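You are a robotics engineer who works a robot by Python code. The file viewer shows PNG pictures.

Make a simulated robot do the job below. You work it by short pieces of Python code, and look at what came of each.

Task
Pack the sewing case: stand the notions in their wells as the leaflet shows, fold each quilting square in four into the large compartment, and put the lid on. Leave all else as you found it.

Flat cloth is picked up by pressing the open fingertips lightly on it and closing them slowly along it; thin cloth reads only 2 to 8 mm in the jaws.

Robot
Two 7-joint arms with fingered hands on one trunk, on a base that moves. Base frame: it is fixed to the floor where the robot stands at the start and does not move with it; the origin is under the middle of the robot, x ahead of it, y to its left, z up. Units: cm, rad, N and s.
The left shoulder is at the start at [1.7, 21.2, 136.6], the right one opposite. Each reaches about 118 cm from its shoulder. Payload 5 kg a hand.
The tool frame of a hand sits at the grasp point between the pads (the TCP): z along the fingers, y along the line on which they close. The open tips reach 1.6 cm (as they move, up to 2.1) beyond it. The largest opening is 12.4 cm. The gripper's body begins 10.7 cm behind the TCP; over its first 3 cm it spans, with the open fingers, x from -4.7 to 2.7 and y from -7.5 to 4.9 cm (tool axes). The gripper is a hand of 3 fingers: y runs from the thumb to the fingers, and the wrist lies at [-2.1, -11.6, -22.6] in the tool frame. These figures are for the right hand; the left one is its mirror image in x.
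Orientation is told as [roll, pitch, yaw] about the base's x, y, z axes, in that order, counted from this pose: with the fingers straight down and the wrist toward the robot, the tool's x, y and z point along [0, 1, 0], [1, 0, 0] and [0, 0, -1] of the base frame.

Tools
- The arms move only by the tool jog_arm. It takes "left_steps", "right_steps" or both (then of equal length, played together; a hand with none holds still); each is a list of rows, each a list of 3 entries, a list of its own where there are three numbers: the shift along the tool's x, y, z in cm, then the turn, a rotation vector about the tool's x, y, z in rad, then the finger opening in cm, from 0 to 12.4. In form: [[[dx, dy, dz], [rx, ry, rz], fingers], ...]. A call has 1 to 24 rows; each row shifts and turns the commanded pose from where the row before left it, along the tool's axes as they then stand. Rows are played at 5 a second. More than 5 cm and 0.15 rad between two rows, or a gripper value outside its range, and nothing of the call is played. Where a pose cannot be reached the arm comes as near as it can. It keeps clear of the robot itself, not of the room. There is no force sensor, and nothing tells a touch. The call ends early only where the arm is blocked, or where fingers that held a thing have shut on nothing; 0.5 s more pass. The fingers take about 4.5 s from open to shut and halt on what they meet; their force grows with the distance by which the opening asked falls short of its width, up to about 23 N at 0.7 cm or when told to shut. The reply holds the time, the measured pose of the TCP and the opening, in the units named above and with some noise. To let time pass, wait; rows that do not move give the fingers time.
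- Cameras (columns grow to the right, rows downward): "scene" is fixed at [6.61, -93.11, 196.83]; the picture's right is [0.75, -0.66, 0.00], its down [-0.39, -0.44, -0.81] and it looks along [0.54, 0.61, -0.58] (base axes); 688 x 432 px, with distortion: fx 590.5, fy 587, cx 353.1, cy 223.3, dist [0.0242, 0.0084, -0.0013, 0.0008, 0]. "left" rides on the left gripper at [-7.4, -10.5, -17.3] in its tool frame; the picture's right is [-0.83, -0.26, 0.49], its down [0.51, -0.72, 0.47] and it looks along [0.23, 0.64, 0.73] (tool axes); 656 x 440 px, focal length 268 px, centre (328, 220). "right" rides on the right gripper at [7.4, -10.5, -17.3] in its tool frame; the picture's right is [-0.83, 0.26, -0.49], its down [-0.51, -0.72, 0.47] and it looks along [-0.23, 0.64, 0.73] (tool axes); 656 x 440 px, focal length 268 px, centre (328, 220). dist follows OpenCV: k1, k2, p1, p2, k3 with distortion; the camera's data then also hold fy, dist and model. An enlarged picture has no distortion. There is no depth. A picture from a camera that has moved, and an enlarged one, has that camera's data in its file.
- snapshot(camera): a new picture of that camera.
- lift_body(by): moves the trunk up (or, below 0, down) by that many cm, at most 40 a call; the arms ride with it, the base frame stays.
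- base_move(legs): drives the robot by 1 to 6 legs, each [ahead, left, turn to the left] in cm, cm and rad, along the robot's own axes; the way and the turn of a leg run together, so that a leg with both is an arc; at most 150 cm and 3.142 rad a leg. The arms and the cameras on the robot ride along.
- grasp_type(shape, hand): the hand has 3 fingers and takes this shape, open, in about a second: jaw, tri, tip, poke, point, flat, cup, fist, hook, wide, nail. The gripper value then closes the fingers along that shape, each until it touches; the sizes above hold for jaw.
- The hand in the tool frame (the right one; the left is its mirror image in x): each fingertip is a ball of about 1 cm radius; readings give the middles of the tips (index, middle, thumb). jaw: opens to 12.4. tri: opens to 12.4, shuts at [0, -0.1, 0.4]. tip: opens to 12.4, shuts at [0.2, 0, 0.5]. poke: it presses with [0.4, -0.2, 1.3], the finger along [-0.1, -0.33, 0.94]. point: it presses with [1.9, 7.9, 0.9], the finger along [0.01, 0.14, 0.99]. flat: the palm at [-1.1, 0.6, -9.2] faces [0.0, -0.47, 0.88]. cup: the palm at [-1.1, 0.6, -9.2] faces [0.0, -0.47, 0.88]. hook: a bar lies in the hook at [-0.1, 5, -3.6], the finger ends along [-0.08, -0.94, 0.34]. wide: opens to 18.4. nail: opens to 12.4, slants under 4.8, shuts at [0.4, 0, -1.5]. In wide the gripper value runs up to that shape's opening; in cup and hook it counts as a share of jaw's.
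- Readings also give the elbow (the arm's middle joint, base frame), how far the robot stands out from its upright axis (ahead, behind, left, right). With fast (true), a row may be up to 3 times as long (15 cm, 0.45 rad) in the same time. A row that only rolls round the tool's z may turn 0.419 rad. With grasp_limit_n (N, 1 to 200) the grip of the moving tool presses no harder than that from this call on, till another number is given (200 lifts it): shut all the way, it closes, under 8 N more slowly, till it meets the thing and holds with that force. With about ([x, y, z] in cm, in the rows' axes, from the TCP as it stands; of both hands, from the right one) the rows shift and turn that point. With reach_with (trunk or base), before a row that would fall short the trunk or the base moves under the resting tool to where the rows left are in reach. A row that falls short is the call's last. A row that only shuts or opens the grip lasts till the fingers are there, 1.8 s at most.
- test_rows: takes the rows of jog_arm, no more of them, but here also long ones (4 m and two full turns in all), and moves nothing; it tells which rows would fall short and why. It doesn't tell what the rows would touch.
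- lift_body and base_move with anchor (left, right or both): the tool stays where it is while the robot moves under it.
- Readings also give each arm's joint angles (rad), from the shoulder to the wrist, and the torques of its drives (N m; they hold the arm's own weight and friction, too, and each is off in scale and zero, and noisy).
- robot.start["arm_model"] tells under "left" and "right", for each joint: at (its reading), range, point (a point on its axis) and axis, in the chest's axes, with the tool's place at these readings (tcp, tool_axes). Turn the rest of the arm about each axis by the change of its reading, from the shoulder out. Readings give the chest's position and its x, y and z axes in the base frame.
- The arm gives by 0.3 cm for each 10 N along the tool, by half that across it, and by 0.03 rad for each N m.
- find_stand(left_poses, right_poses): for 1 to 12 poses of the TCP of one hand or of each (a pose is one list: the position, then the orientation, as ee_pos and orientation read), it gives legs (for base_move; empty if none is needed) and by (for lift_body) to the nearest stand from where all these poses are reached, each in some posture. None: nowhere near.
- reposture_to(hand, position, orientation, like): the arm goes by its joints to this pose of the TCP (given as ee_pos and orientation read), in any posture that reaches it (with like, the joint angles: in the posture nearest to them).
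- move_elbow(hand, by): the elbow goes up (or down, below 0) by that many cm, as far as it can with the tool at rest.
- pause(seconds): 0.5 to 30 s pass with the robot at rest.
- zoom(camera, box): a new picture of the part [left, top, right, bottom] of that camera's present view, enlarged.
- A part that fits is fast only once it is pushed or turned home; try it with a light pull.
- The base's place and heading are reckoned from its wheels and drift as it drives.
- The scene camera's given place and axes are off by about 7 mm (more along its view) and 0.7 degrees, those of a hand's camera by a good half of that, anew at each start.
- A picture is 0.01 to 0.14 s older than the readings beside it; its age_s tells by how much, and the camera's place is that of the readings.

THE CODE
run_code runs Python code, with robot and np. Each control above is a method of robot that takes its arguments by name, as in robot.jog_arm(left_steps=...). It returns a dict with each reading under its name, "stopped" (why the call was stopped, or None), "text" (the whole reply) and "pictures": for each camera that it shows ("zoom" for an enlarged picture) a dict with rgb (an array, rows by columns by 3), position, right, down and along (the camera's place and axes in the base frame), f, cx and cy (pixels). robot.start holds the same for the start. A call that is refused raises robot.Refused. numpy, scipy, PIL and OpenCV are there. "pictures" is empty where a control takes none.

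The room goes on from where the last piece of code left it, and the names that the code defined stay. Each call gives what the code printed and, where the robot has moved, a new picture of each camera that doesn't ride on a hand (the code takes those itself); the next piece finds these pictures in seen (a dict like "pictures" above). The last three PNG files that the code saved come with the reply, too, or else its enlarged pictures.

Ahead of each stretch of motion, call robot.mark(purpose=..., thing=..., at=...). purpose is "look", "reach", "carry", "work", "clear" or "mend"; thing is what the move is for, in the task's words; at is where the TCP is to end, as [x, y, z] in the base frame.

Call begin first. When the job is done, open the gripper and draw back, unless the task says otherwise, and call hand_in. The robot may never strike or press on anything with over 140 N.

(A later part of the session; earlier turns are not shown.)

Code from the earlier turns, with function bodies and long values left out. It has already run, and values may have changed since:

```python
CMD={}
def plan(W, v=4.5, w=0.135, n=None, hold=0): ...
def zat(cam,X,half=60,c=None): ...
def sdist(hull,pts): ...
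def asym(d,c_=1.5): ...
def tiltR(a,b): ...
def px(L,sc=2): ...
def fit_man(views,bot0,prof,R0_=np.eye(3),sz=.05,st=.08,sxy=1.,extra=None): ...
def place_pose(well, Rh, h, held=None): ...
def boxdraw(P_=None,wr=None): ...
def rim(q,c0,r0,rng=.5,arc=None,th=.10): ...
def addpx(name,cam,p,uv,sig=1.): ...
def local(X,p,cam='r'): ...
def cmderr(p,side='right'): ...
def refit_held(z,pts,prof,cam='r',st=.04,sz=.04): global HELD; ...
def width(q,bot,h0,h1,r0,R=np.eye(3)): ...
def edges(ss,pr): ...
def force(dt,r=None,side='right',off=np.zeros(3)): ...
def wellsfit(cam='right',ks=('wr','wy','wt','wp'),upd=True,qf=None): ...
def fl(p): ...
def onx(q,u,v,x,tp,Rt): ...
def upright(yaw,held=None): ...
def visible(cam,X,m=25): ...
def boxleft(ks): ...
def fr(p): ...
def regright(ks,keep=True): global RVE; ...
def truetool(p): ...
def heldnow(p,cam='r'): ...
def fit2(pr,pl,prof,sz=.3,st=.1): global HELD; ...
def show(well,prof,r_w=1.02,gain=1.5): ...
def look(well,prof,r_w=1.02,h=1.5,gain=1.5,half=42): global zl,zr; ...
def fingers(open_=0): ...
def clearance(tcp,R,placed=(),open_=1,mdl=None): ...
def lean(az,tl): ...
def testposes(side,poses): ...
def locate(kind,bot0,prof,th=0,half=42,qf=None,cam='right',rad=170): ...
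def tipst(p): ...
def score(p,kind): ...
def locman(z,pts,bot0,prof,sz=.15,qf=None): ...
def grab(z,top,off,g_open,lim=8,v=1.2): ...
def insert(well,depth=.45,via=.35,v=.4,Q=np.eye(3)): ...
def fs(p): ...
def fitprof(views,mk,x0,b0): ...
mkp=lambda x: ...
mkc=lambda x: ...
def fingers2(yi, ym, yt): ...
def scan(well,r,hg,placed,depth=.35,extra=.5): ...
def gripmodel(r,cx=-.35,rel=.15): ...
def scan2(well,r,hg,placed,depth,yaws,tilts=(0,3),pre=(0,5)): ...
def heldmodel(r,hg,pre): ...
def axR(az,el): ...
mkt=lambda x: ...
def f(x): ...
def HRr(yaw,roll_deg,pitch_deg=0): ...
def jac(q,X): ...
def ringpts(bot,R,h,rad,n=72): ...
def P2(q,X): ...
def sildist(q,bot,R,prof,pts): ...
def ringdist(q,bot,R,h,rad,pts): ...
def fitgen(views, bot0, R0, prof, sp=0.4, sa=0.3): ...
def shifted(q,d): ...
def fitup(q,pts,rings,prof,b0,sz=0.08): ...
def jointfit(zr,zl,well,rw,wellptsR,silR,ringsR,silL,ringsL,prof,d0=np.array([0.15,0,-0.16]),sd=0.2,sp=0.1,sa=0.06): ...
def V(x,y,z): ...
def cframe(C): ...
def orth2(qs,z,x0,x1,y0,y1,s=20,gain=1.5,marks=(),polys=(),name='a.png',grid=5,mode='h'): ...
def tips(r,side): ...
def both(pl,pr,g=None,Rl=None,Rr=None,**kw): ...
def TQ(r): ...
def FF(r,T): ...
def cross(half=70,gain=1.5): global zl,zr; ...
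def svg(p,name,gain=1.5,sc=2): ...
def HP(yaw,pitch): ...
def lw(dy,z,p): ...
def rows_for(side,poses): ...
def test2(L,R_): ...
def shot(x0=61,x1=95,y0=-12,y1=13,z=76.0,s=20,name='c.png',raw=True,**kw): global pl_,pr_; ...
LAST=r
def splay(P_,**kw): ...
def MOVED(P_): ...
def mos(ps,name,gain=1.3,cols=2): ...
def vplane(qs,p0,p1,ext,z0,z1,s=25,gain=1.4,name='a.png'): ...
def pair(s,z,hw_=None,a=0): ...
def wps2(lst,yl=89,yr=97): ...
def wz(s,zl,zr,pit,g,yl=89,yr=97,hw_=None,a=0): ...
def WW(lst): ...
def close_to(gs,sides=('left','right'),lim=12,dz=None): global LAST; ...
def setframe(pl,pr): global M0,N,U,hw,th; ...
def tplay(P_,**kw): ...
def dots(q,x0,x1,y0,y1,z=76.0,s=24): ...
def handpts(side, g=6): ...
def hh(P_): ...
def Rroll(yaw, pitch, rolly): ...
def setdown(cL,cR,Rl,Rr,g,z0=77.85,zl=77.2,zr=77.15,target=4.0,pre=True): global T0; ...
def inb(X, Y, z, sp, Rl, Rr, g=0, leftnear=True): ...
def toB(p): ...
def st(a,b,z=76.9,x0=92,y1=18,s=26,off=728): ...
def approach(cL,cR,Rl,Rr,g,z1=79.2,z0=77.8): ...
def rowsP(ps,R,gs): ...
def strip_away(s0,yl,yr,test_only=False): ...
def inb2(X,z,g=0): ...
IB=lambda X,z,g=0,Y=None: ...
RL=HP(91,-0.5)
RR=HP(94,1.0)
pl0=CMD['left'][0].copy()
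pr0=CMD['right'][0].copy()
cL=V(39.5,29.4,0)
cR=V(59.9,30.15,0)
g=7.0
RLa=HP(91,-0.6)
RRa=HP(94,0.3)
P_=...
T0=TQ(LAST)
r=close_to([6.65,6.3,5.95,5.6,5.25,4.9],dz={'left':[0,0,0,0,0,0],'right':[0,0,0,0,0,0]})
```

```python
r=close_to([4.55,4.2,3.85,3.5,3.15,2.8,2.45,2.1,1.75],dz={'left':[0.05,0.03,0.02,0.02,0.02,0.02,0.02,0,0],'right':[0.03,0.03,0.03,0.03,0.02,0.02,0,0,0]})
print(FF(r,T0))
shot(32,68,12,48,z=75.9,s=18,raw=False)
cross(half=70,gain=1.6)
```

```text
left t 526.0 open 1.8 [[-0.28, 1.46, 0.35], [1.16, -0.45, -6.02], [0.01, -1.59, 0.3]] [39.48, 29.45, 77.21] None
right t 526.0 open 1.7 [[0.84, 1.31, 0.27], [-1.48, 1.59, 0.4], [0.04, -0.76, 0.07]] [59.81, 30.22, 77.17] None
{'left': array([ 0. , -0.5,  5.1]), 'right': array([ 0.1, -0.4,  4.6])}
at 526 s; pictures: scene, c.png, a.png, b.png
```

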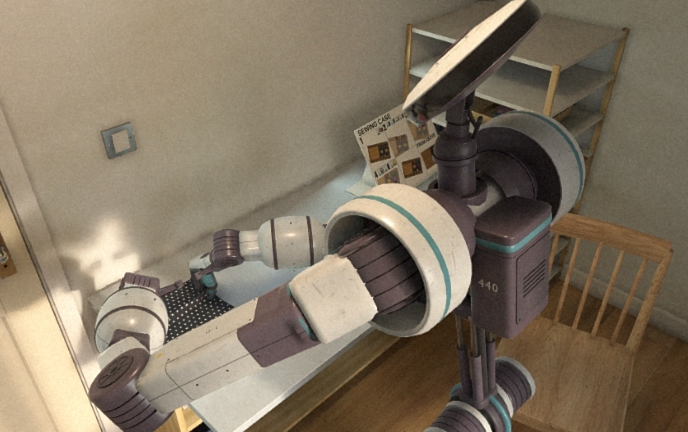

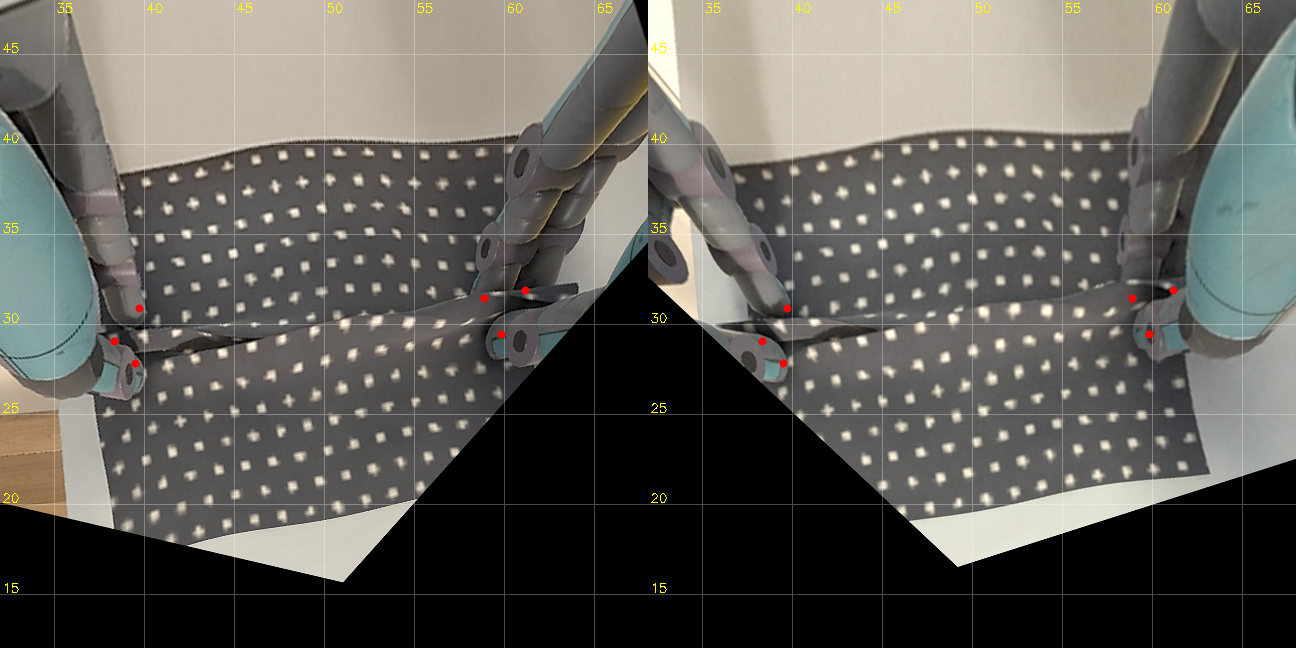

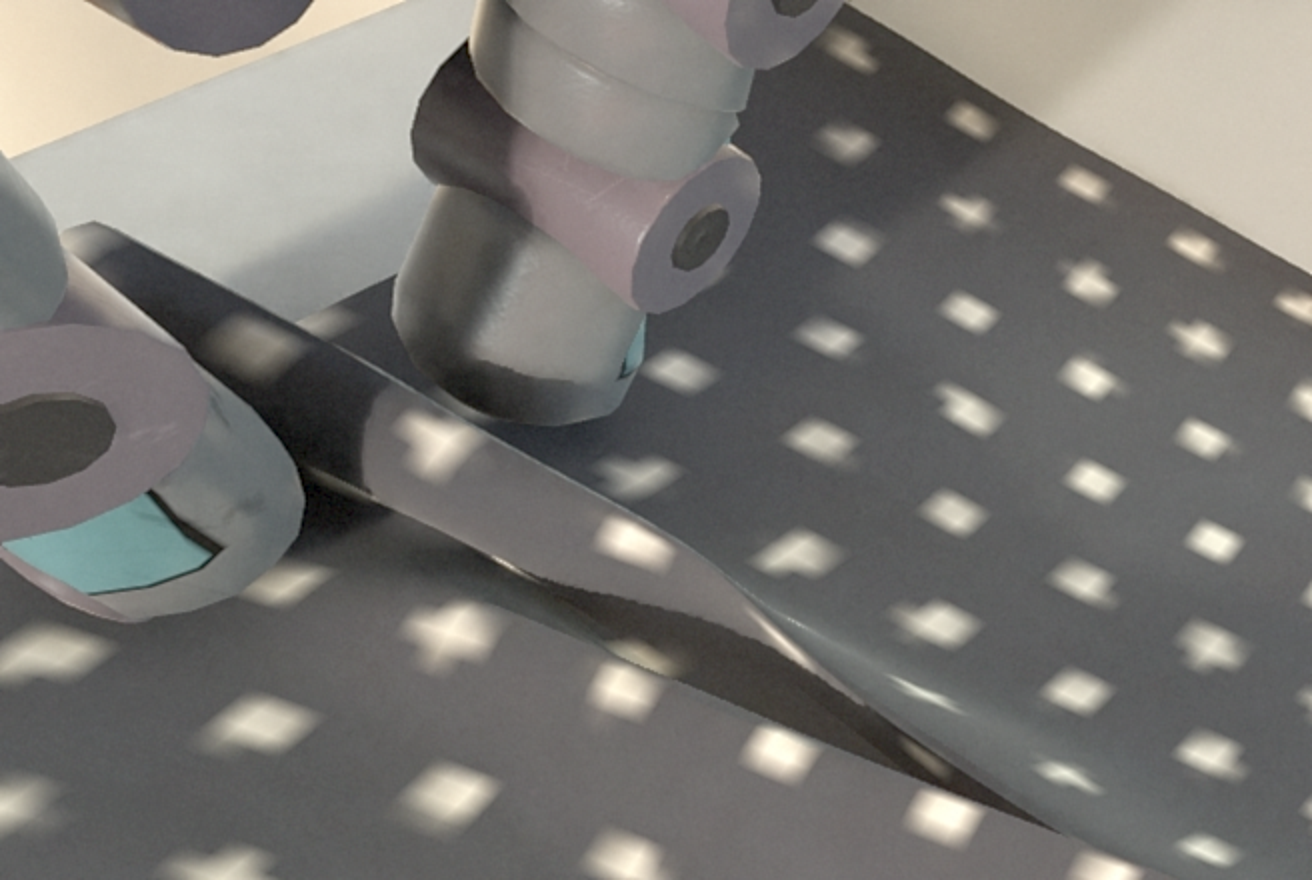

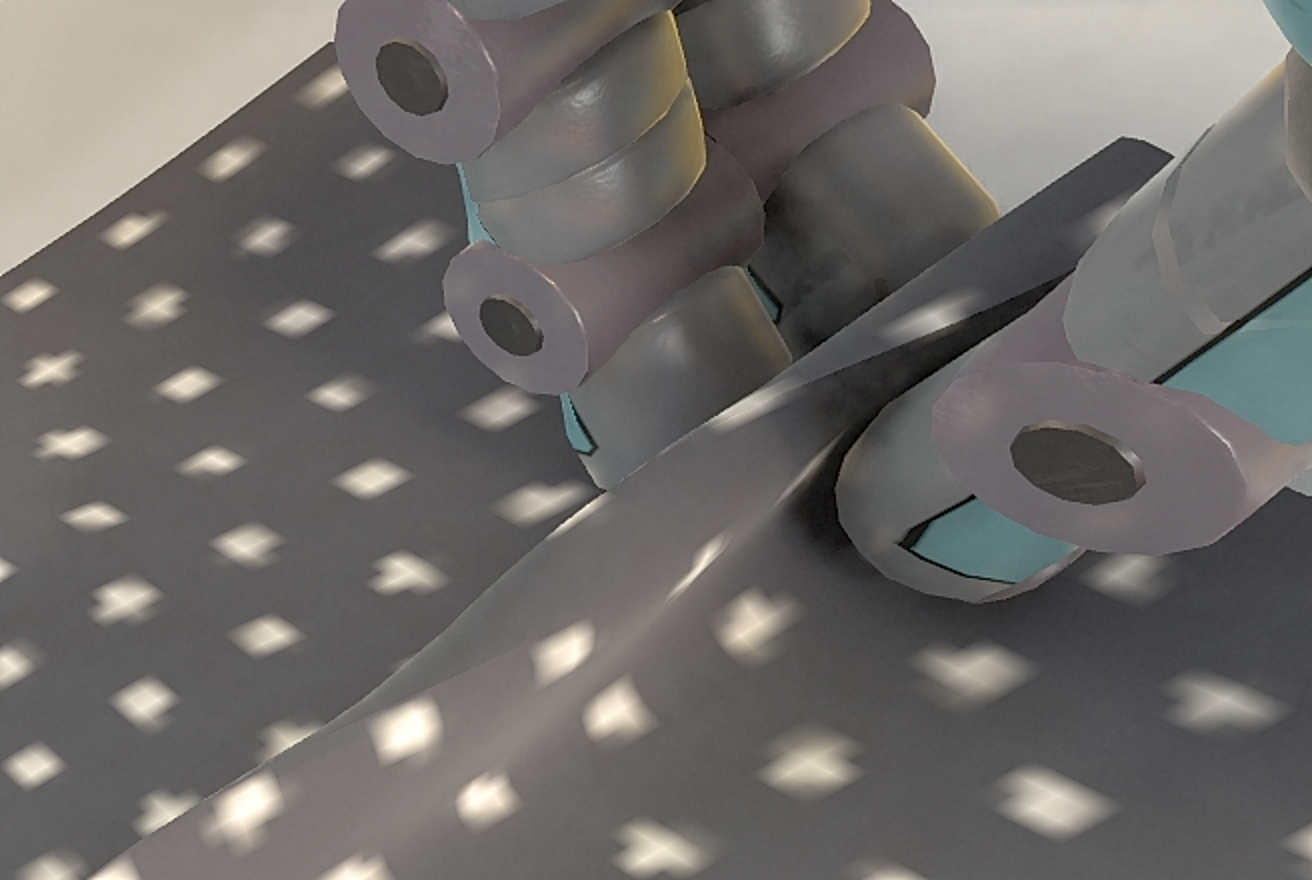

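```python
r=close_to([1.3,0],sides=('right',),dz={'right':[0,0]})
robot.mark(purpose='mend',thing='black quilting square',at=[39.5,29.7,77.1])
pl0=CMD['left'][0].copy(); RLb=HP(91,0.9)
c1=V(39.55,28.15,0); g=3.7
r,ok=splay(plan({'left':[(V(pl0[0],pl0[1],77.75),RLa,1.75),(c1+V(0,0,77.8),RLb,g)]},v=0.4,n=6))
T0=TQ(LAST)
r,ok=splay(plan({'left':[(c1+V(0,0,77.05),RLb,g)]},v=0.35))
print(FF(r,T0),tips(r,'left'))
shot(32,68,12,48,z=75.9,s=18,raw=False)
z1=zat('right',V(40,29,76.5),half=70); svg(z1,'a.png',1.6)
```

```text
right t 527.3 open 0.95 [[0.92, 1.11, 0.43], [-1.5, 1.21, 0.32], [0.12, -0.73, 0.09]] [59.84, 30.2, 77.21] None
STOP: stopped in row 2 (left hand): the held thing left the tool; the commanded pose is now the measured one {'left': ([39.45, 29.43, 77.38], 1.82), 'right': ([59.78, 30.3, 77.23], 0.7)}
left t 530.0 pos [39.59, 28.18, 77.28] err [0.04 0.03 0.23] rot err [-0.002, -0.003, -0.0] open 3.85 elbow [21.1, -22.49, 113.18] chest z 137.0
{'left': array([-0.3,  0.5,  4.3]), 'right': array([-1.3,  1.3,  0.2])} [array([39.69, 30.93, 76.86]), array([38.33, 27.56, 82.99]), array([39.65, 25.34, 76.95])]
at 530 s; pictures: scene, c.png, a.png
```

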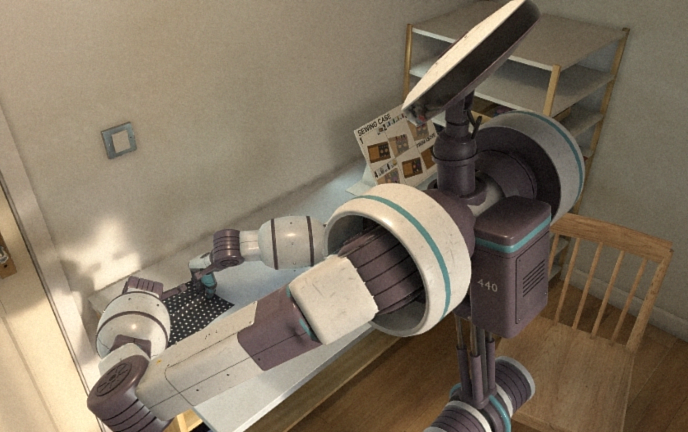

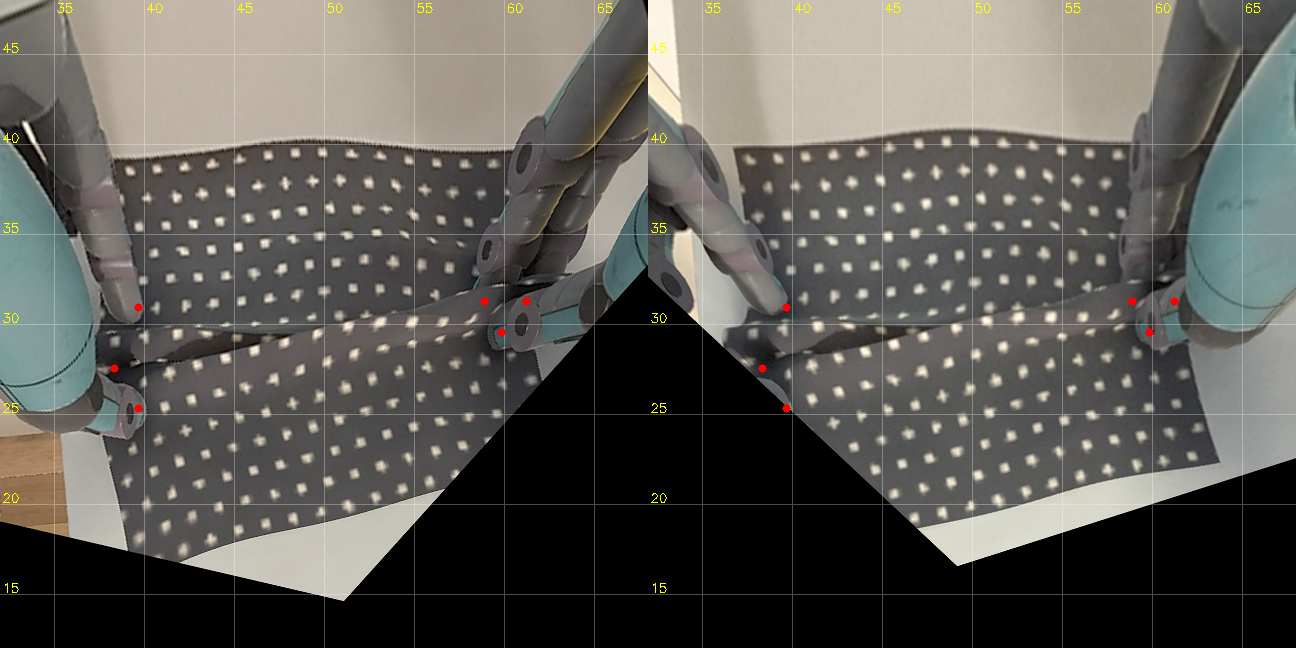

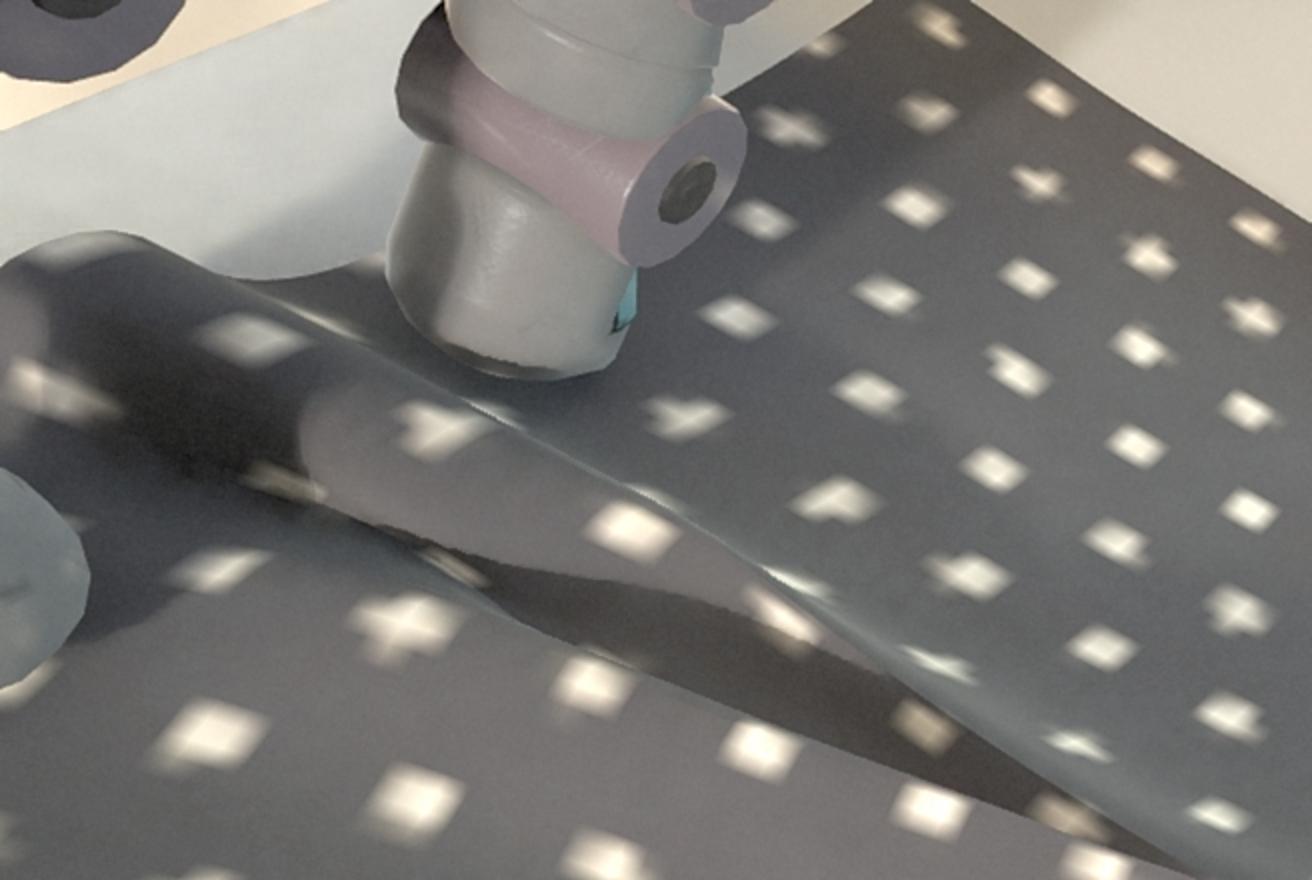

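```python
gs=[3.35,3.0,2.65,2.3,1.95,1.6]
ps=[c1+V(0,0.2*(i+1),77.05-0.025*(i+1)) for i in range(len(gs))]
r,ok=splay({'left':rowsP(ps,RLb,gs)})
print(FF(r,T0),tips(r,'left'),r['right_opening'])
shot(32,68,12,48,z=75.9,s=18,raw=False)
z1=zat('right',V(40,29,76.5),half=70); svg(z1,'a.png',1.6)
```

```text
left t 531.7 pos [39.57, 29.23, 77.11] err [ 0.02 -0.12  0.21] rot err [-0.001, -0.003, -0.0] open 1.5 elbow [21.7, -21.8, 112.99] chest z 137.0
{'left': array([-0.2, -2.1,  3.8]), 'right': array([-1. ,  1.3, -1. ])} [array([39.99, 30.24, 76.98]), array([38.38, 28.78, 84.15]), array([39.67, 28.21, 77.02])] 0.57
at 532 s; pictures: scene, c.png, a.png
```

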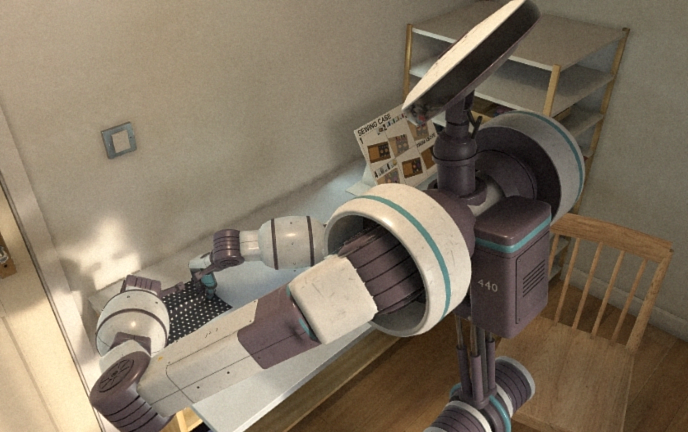

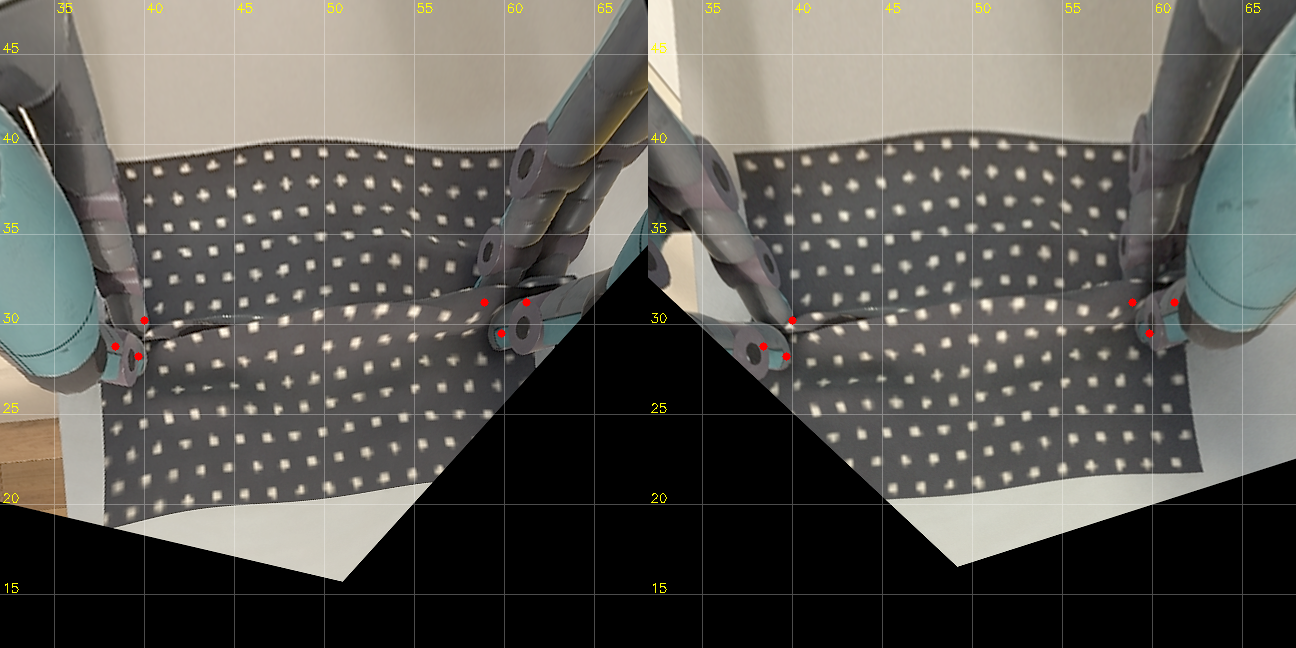

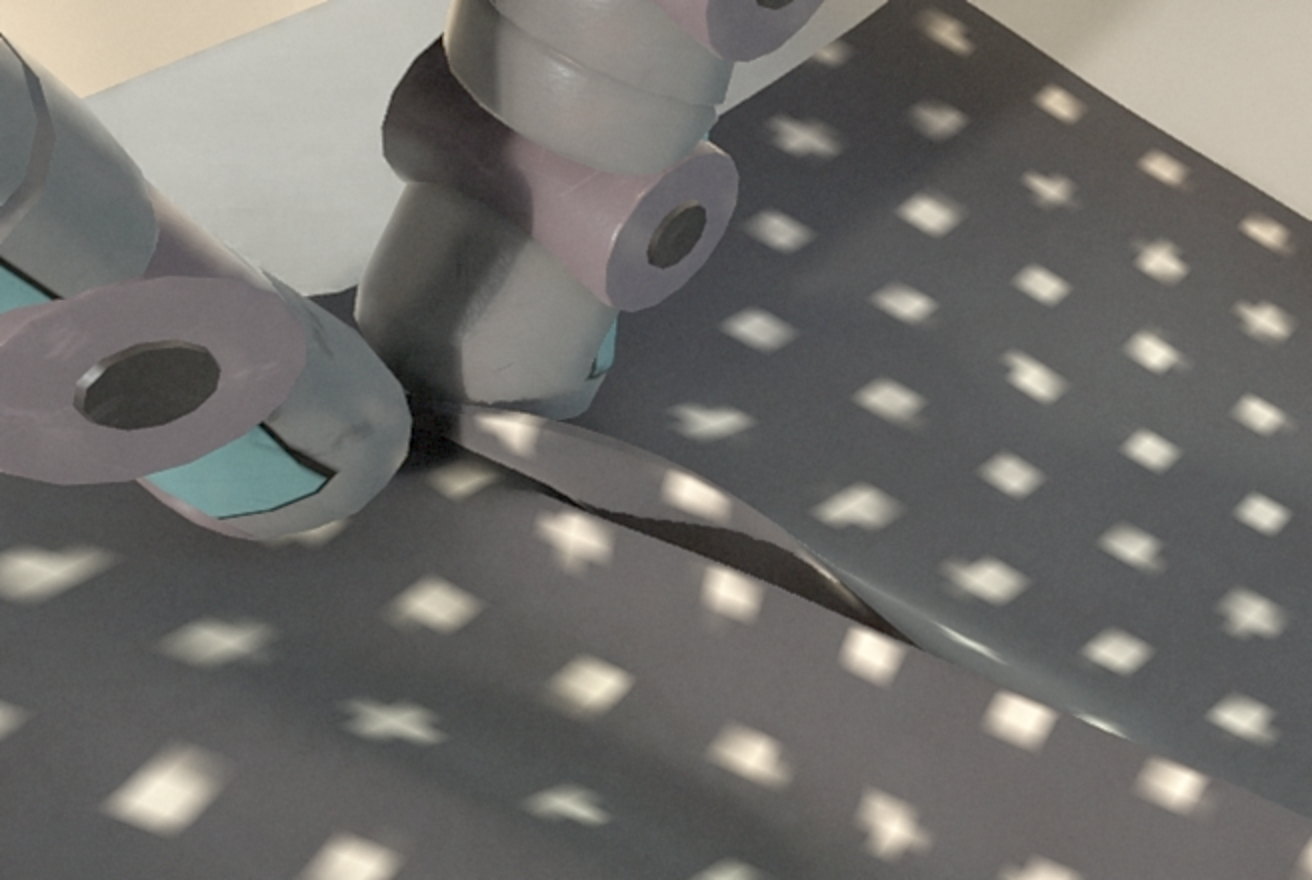

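```python
robot.mark(purpose='work',thing='black quilting square',at=[59.9,30.3,81.2])
r=close_to([1.3,0,0],sides=('left',),dz={'left':[0.02,0,0]})
pL=CMD['left'][0].copy(); pR=CMD['right'][0].copy(); RL=RLb; RR=RRa
r,ok=splay(plan({'left':[(V(pL[0],pL[1],81.1),RL,0)],'right':[(V(pR[0],pR[1],81.2),RR,0)]},v=1.0))
print(r['left_fingertips'],r['right_fingertips'])
shot(32,68,12,48,z=75.9,s=18,raw=True)
```

```text
left t 534.3 open 0.0 [[-0.42, 0.45, 0.52], [1.2, -0.59, -6.68], [-0.08, -0.93, 0.4]] [39.65, 29.28, 77.35] None
left t 536.0 pos [39.57, 29.37, 81.05] err [ 0.02  0.02 -0.05] rot err [-0.001, -0.002, -0.0] open 0.0 elbow [20.6, -22.0, 114.42] chest z 136.98
right t 536.0 pos [59.79, 30.29, 81.49] err [-0.11  0.14  0.29] rot err [0.004, 0.002, 0.0] open 0.57 elbow [99.2, -6.5, 103.11] chest z 136.98
[[-0.42, 0.73, 0.65], [1.3, -0.34, -6.31], [0.13, -0.87, 0.35]] [[0.86, 1.1, 0.36], [-1.51, 0.92, 0.35], [0.01, -0.69, 0.07]]
at 536 s; pictures: scene, a.png, b.png, c.png
```

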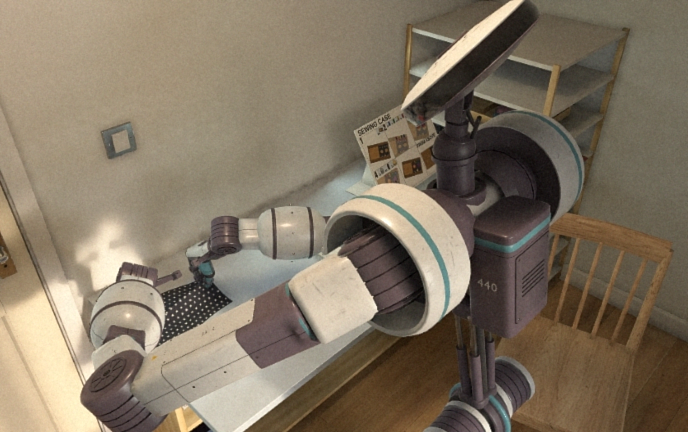

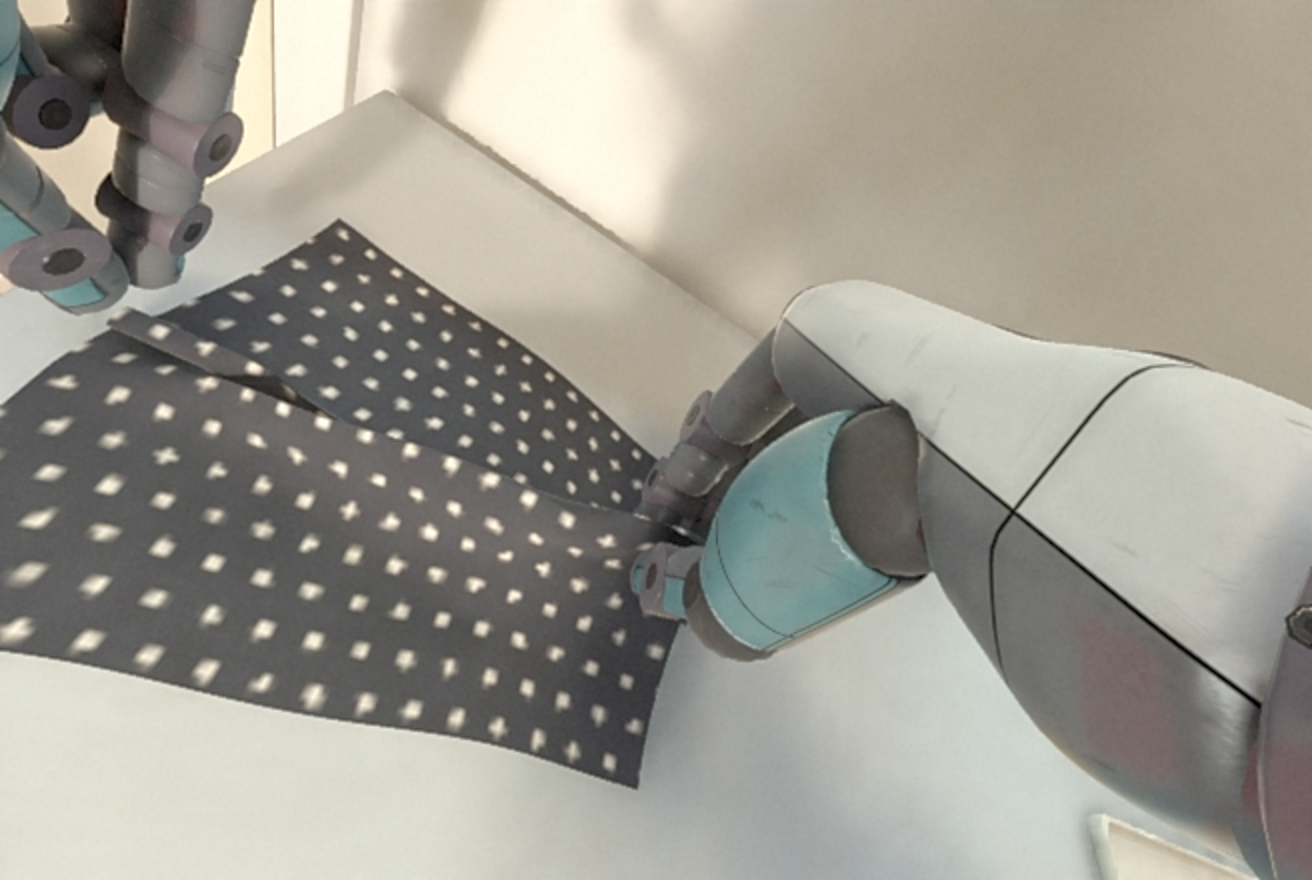

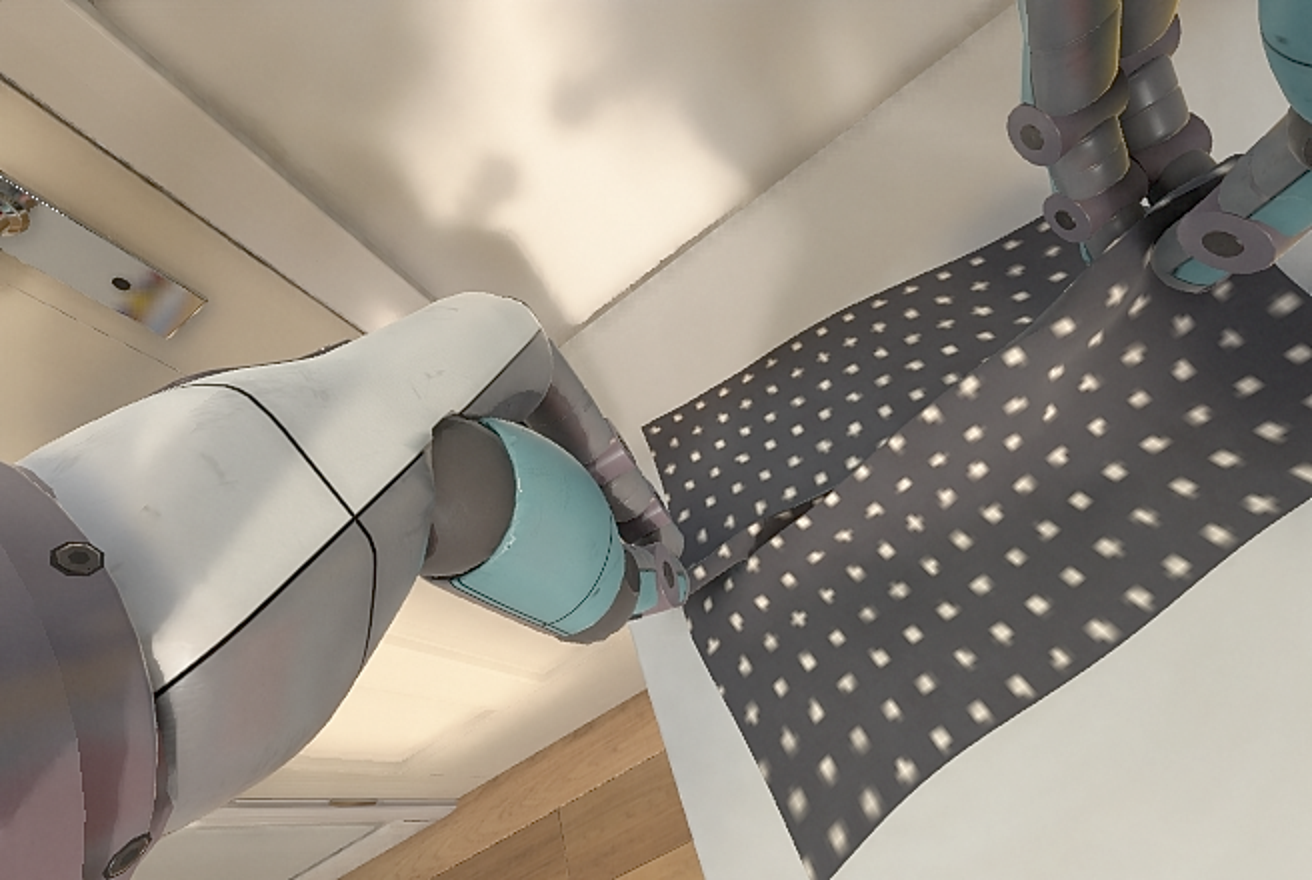

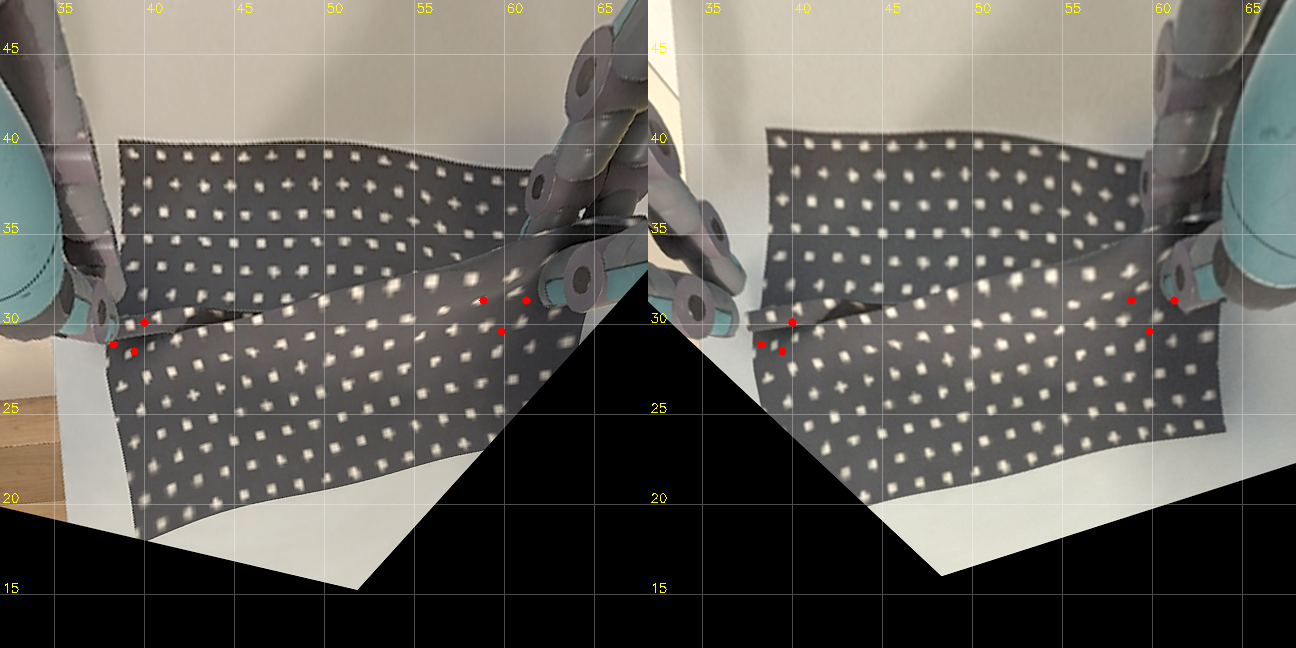

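```python
robot.mark(purpose='mend',thing='black quilting square',at=[40.5,29.7,77.1])
RL=HP(87,0.15); cL=V(40.55,29.7,0); g=6.6
P_=plan({'left':[(cL+V(-0.4,0,80.4),RL,3.0),(cL+V(0,0,79.0),RL,g),(cL+V(0,0,77.8),RL,g)]},v=0.5,n=10)
print(hh(P_))
r,ok=splay(P_)
T0=TQ(LAST)
r,ok=splay(plan({'left':[(cL+V(0,0,77.0),RL,g)]},v=0.35))
print(FF(r,T0),tips(r,'left'),r['right_opening'])
r=close_to([6.25,5.9,5.55,5.2,4.85,4.5,4.15],sides=('left',),dz={'left':[0,0,0,0,0,0,0.02]})
print(FF(r,T0))
shot(32,68,12,48,z=75.9,s=18,raw=False)
z1=zat('right',V(41,29.5,76.5),half=70); svg(z1,'a.png',1.6)
```

```text
[0.2, 0.2, 0.3, 0.3, 0.2, 0.3, 0.3, 0.5, 0.7, 0.8]
left t 538.8 pos [40.56, 29.65, 77.71] err [ 0.01 -0.05 -0.09] rot err [0.003, -0.0, -0.003] open 6.4 elbow [21.79, -20.99, 113.6] chest z 136.99
left t 540.2 pos [40.59, 29.71, 77.22] err [0.04 0.01 0.22] rot err [-0.003, -0.002, -0.001] open 6.47 elbow [22.19, -20.8, 113.39] chest z 137.04
{'left': array([-0.9, -0.8,  7.2]), 'right': array([ 0.3,  0.9, -0. ])} [array([40.83, 33.97, 76.74]), array([39.23, 29.38, 82.78]), array([40.26, 25.21, 76.92])] 0.57
left t 544.5 open 3.02 [[-0.27, 2.02, 0.32], [1.28, -0.47, -6.65], [-0.08, -2.04, 0.17]] [40.6, 29.71, 77.18] None
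{'left': array([-0.5, -0.3,  4.5]), 'right': array([ 1.2, -0.9,  1.1])}
at 545 s; pictures: scene, c.png, a.png
```

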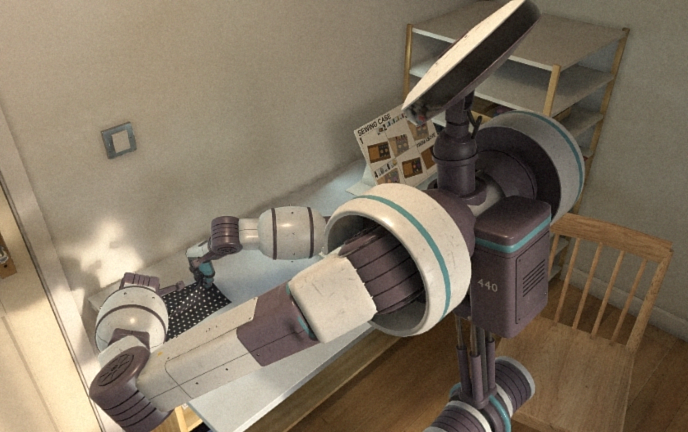

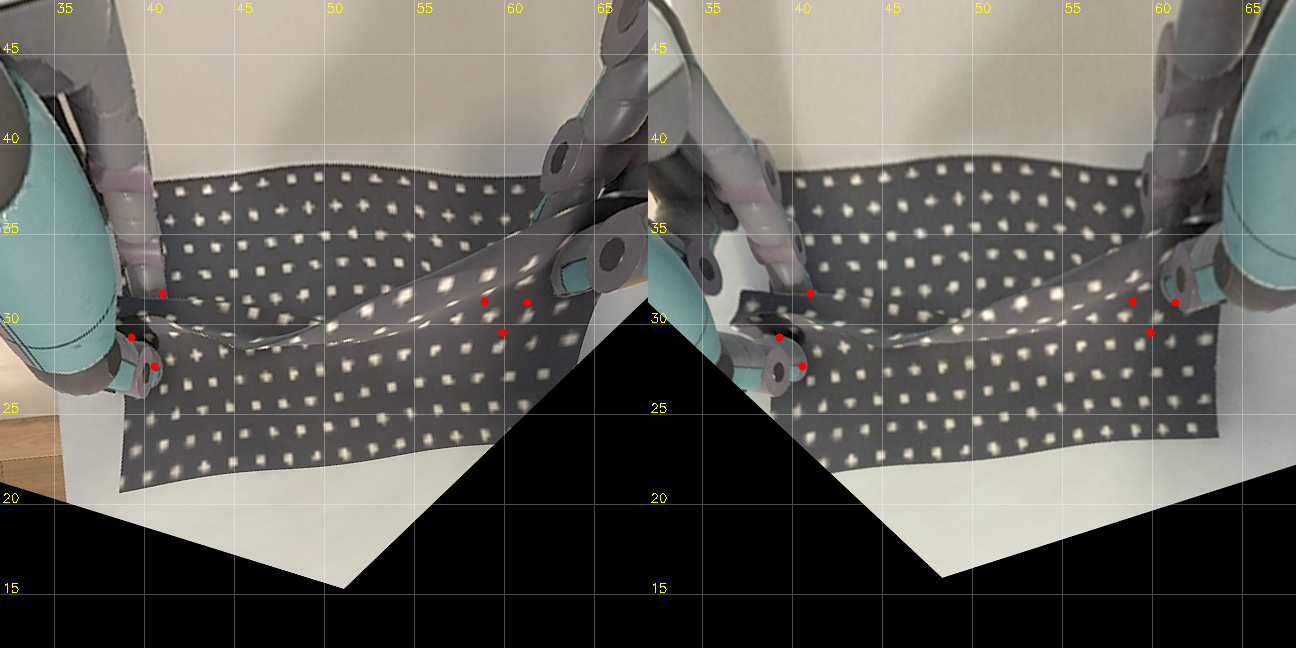

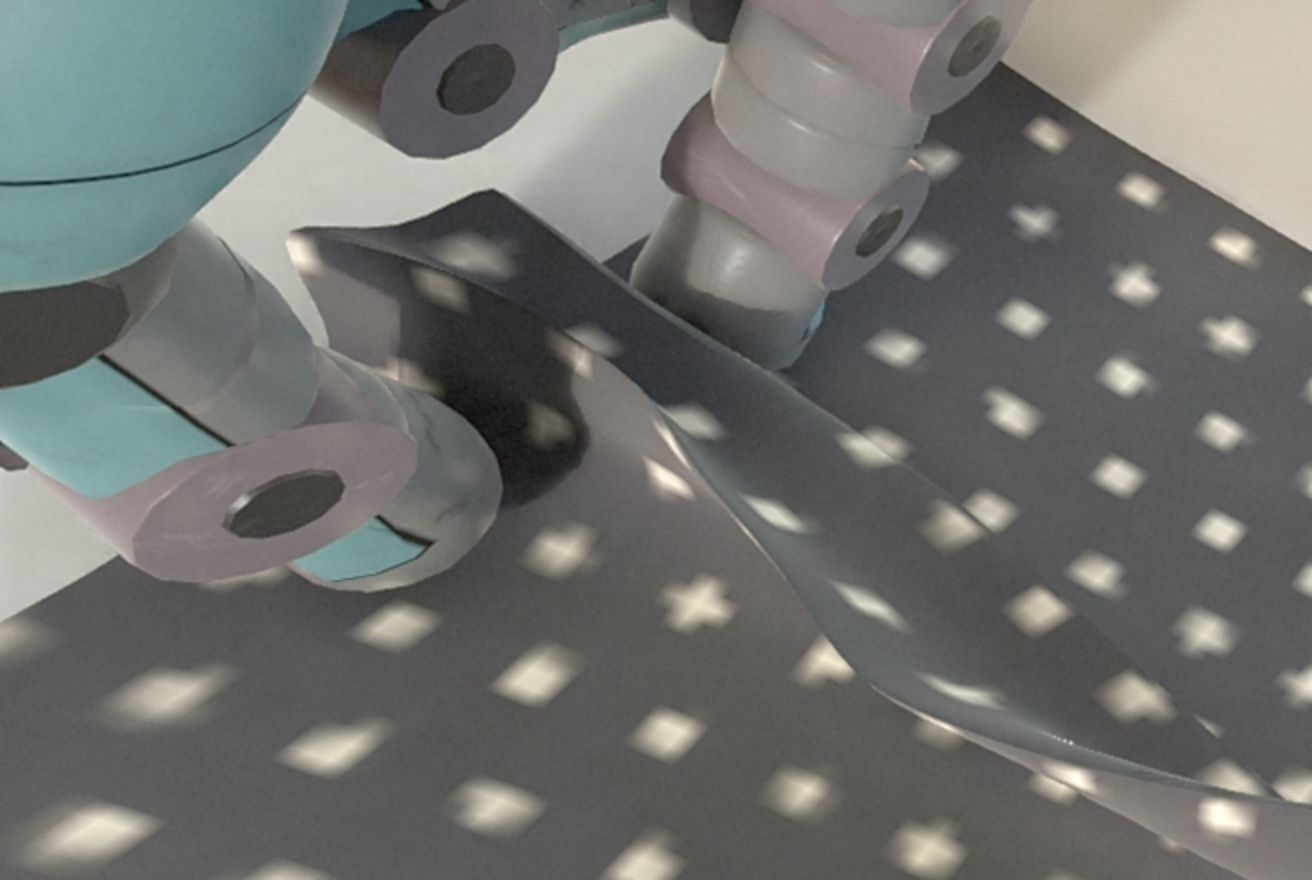

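```python
robot.mark(purpose='work',thing='black quilting square',at=[40.2,29.7,81.0])
r=close_to([2.7,2.2,1.7,1.3,0,0],sides=('left',),dz={'left':[0.02,0.02,0,0,0,0]})
if r['left_opening']>0.3:
    pL=CMD['left'][0].copy()
    r,ok=splay(plan({'left':[(V(pL[0]-0.6,pL[1]-0.1,81.0),RL,0)]},v=0.9))
print(r['left_fingertips'],r['right_fingertips'],r['right_opening'])
shot(32,68,12,48,z=75.9,s=18,raw=True)
```

```text
left t 547.2 open 1.5 [[-0.33, 0.99, 0.28], [1.18, -0.25, -6.98], [-0.09, -0.99, 0.18]] [40.57, 29.68, 77.08] None
left t 548.7 pos [39.97, 29.57, 80.92] err [ 0.02 -0.03 -0.08] rot err [0.0, -0.0, -0.003] open 1.45 elbow [20.71, -21.51, 114.91] chest z 137.0
[[-0.33, 0.99, 0.28], [1.25, -0.27, -7.13], [-0.09, -0.99, 0.18]] [[0.86, 1.1, 0.36], [-1.51, 0.92, 0.35], [0.01, -0.69, 0.07]] 0.57
at 549 s; pictures: scene, a.png, b.png, c.png
```

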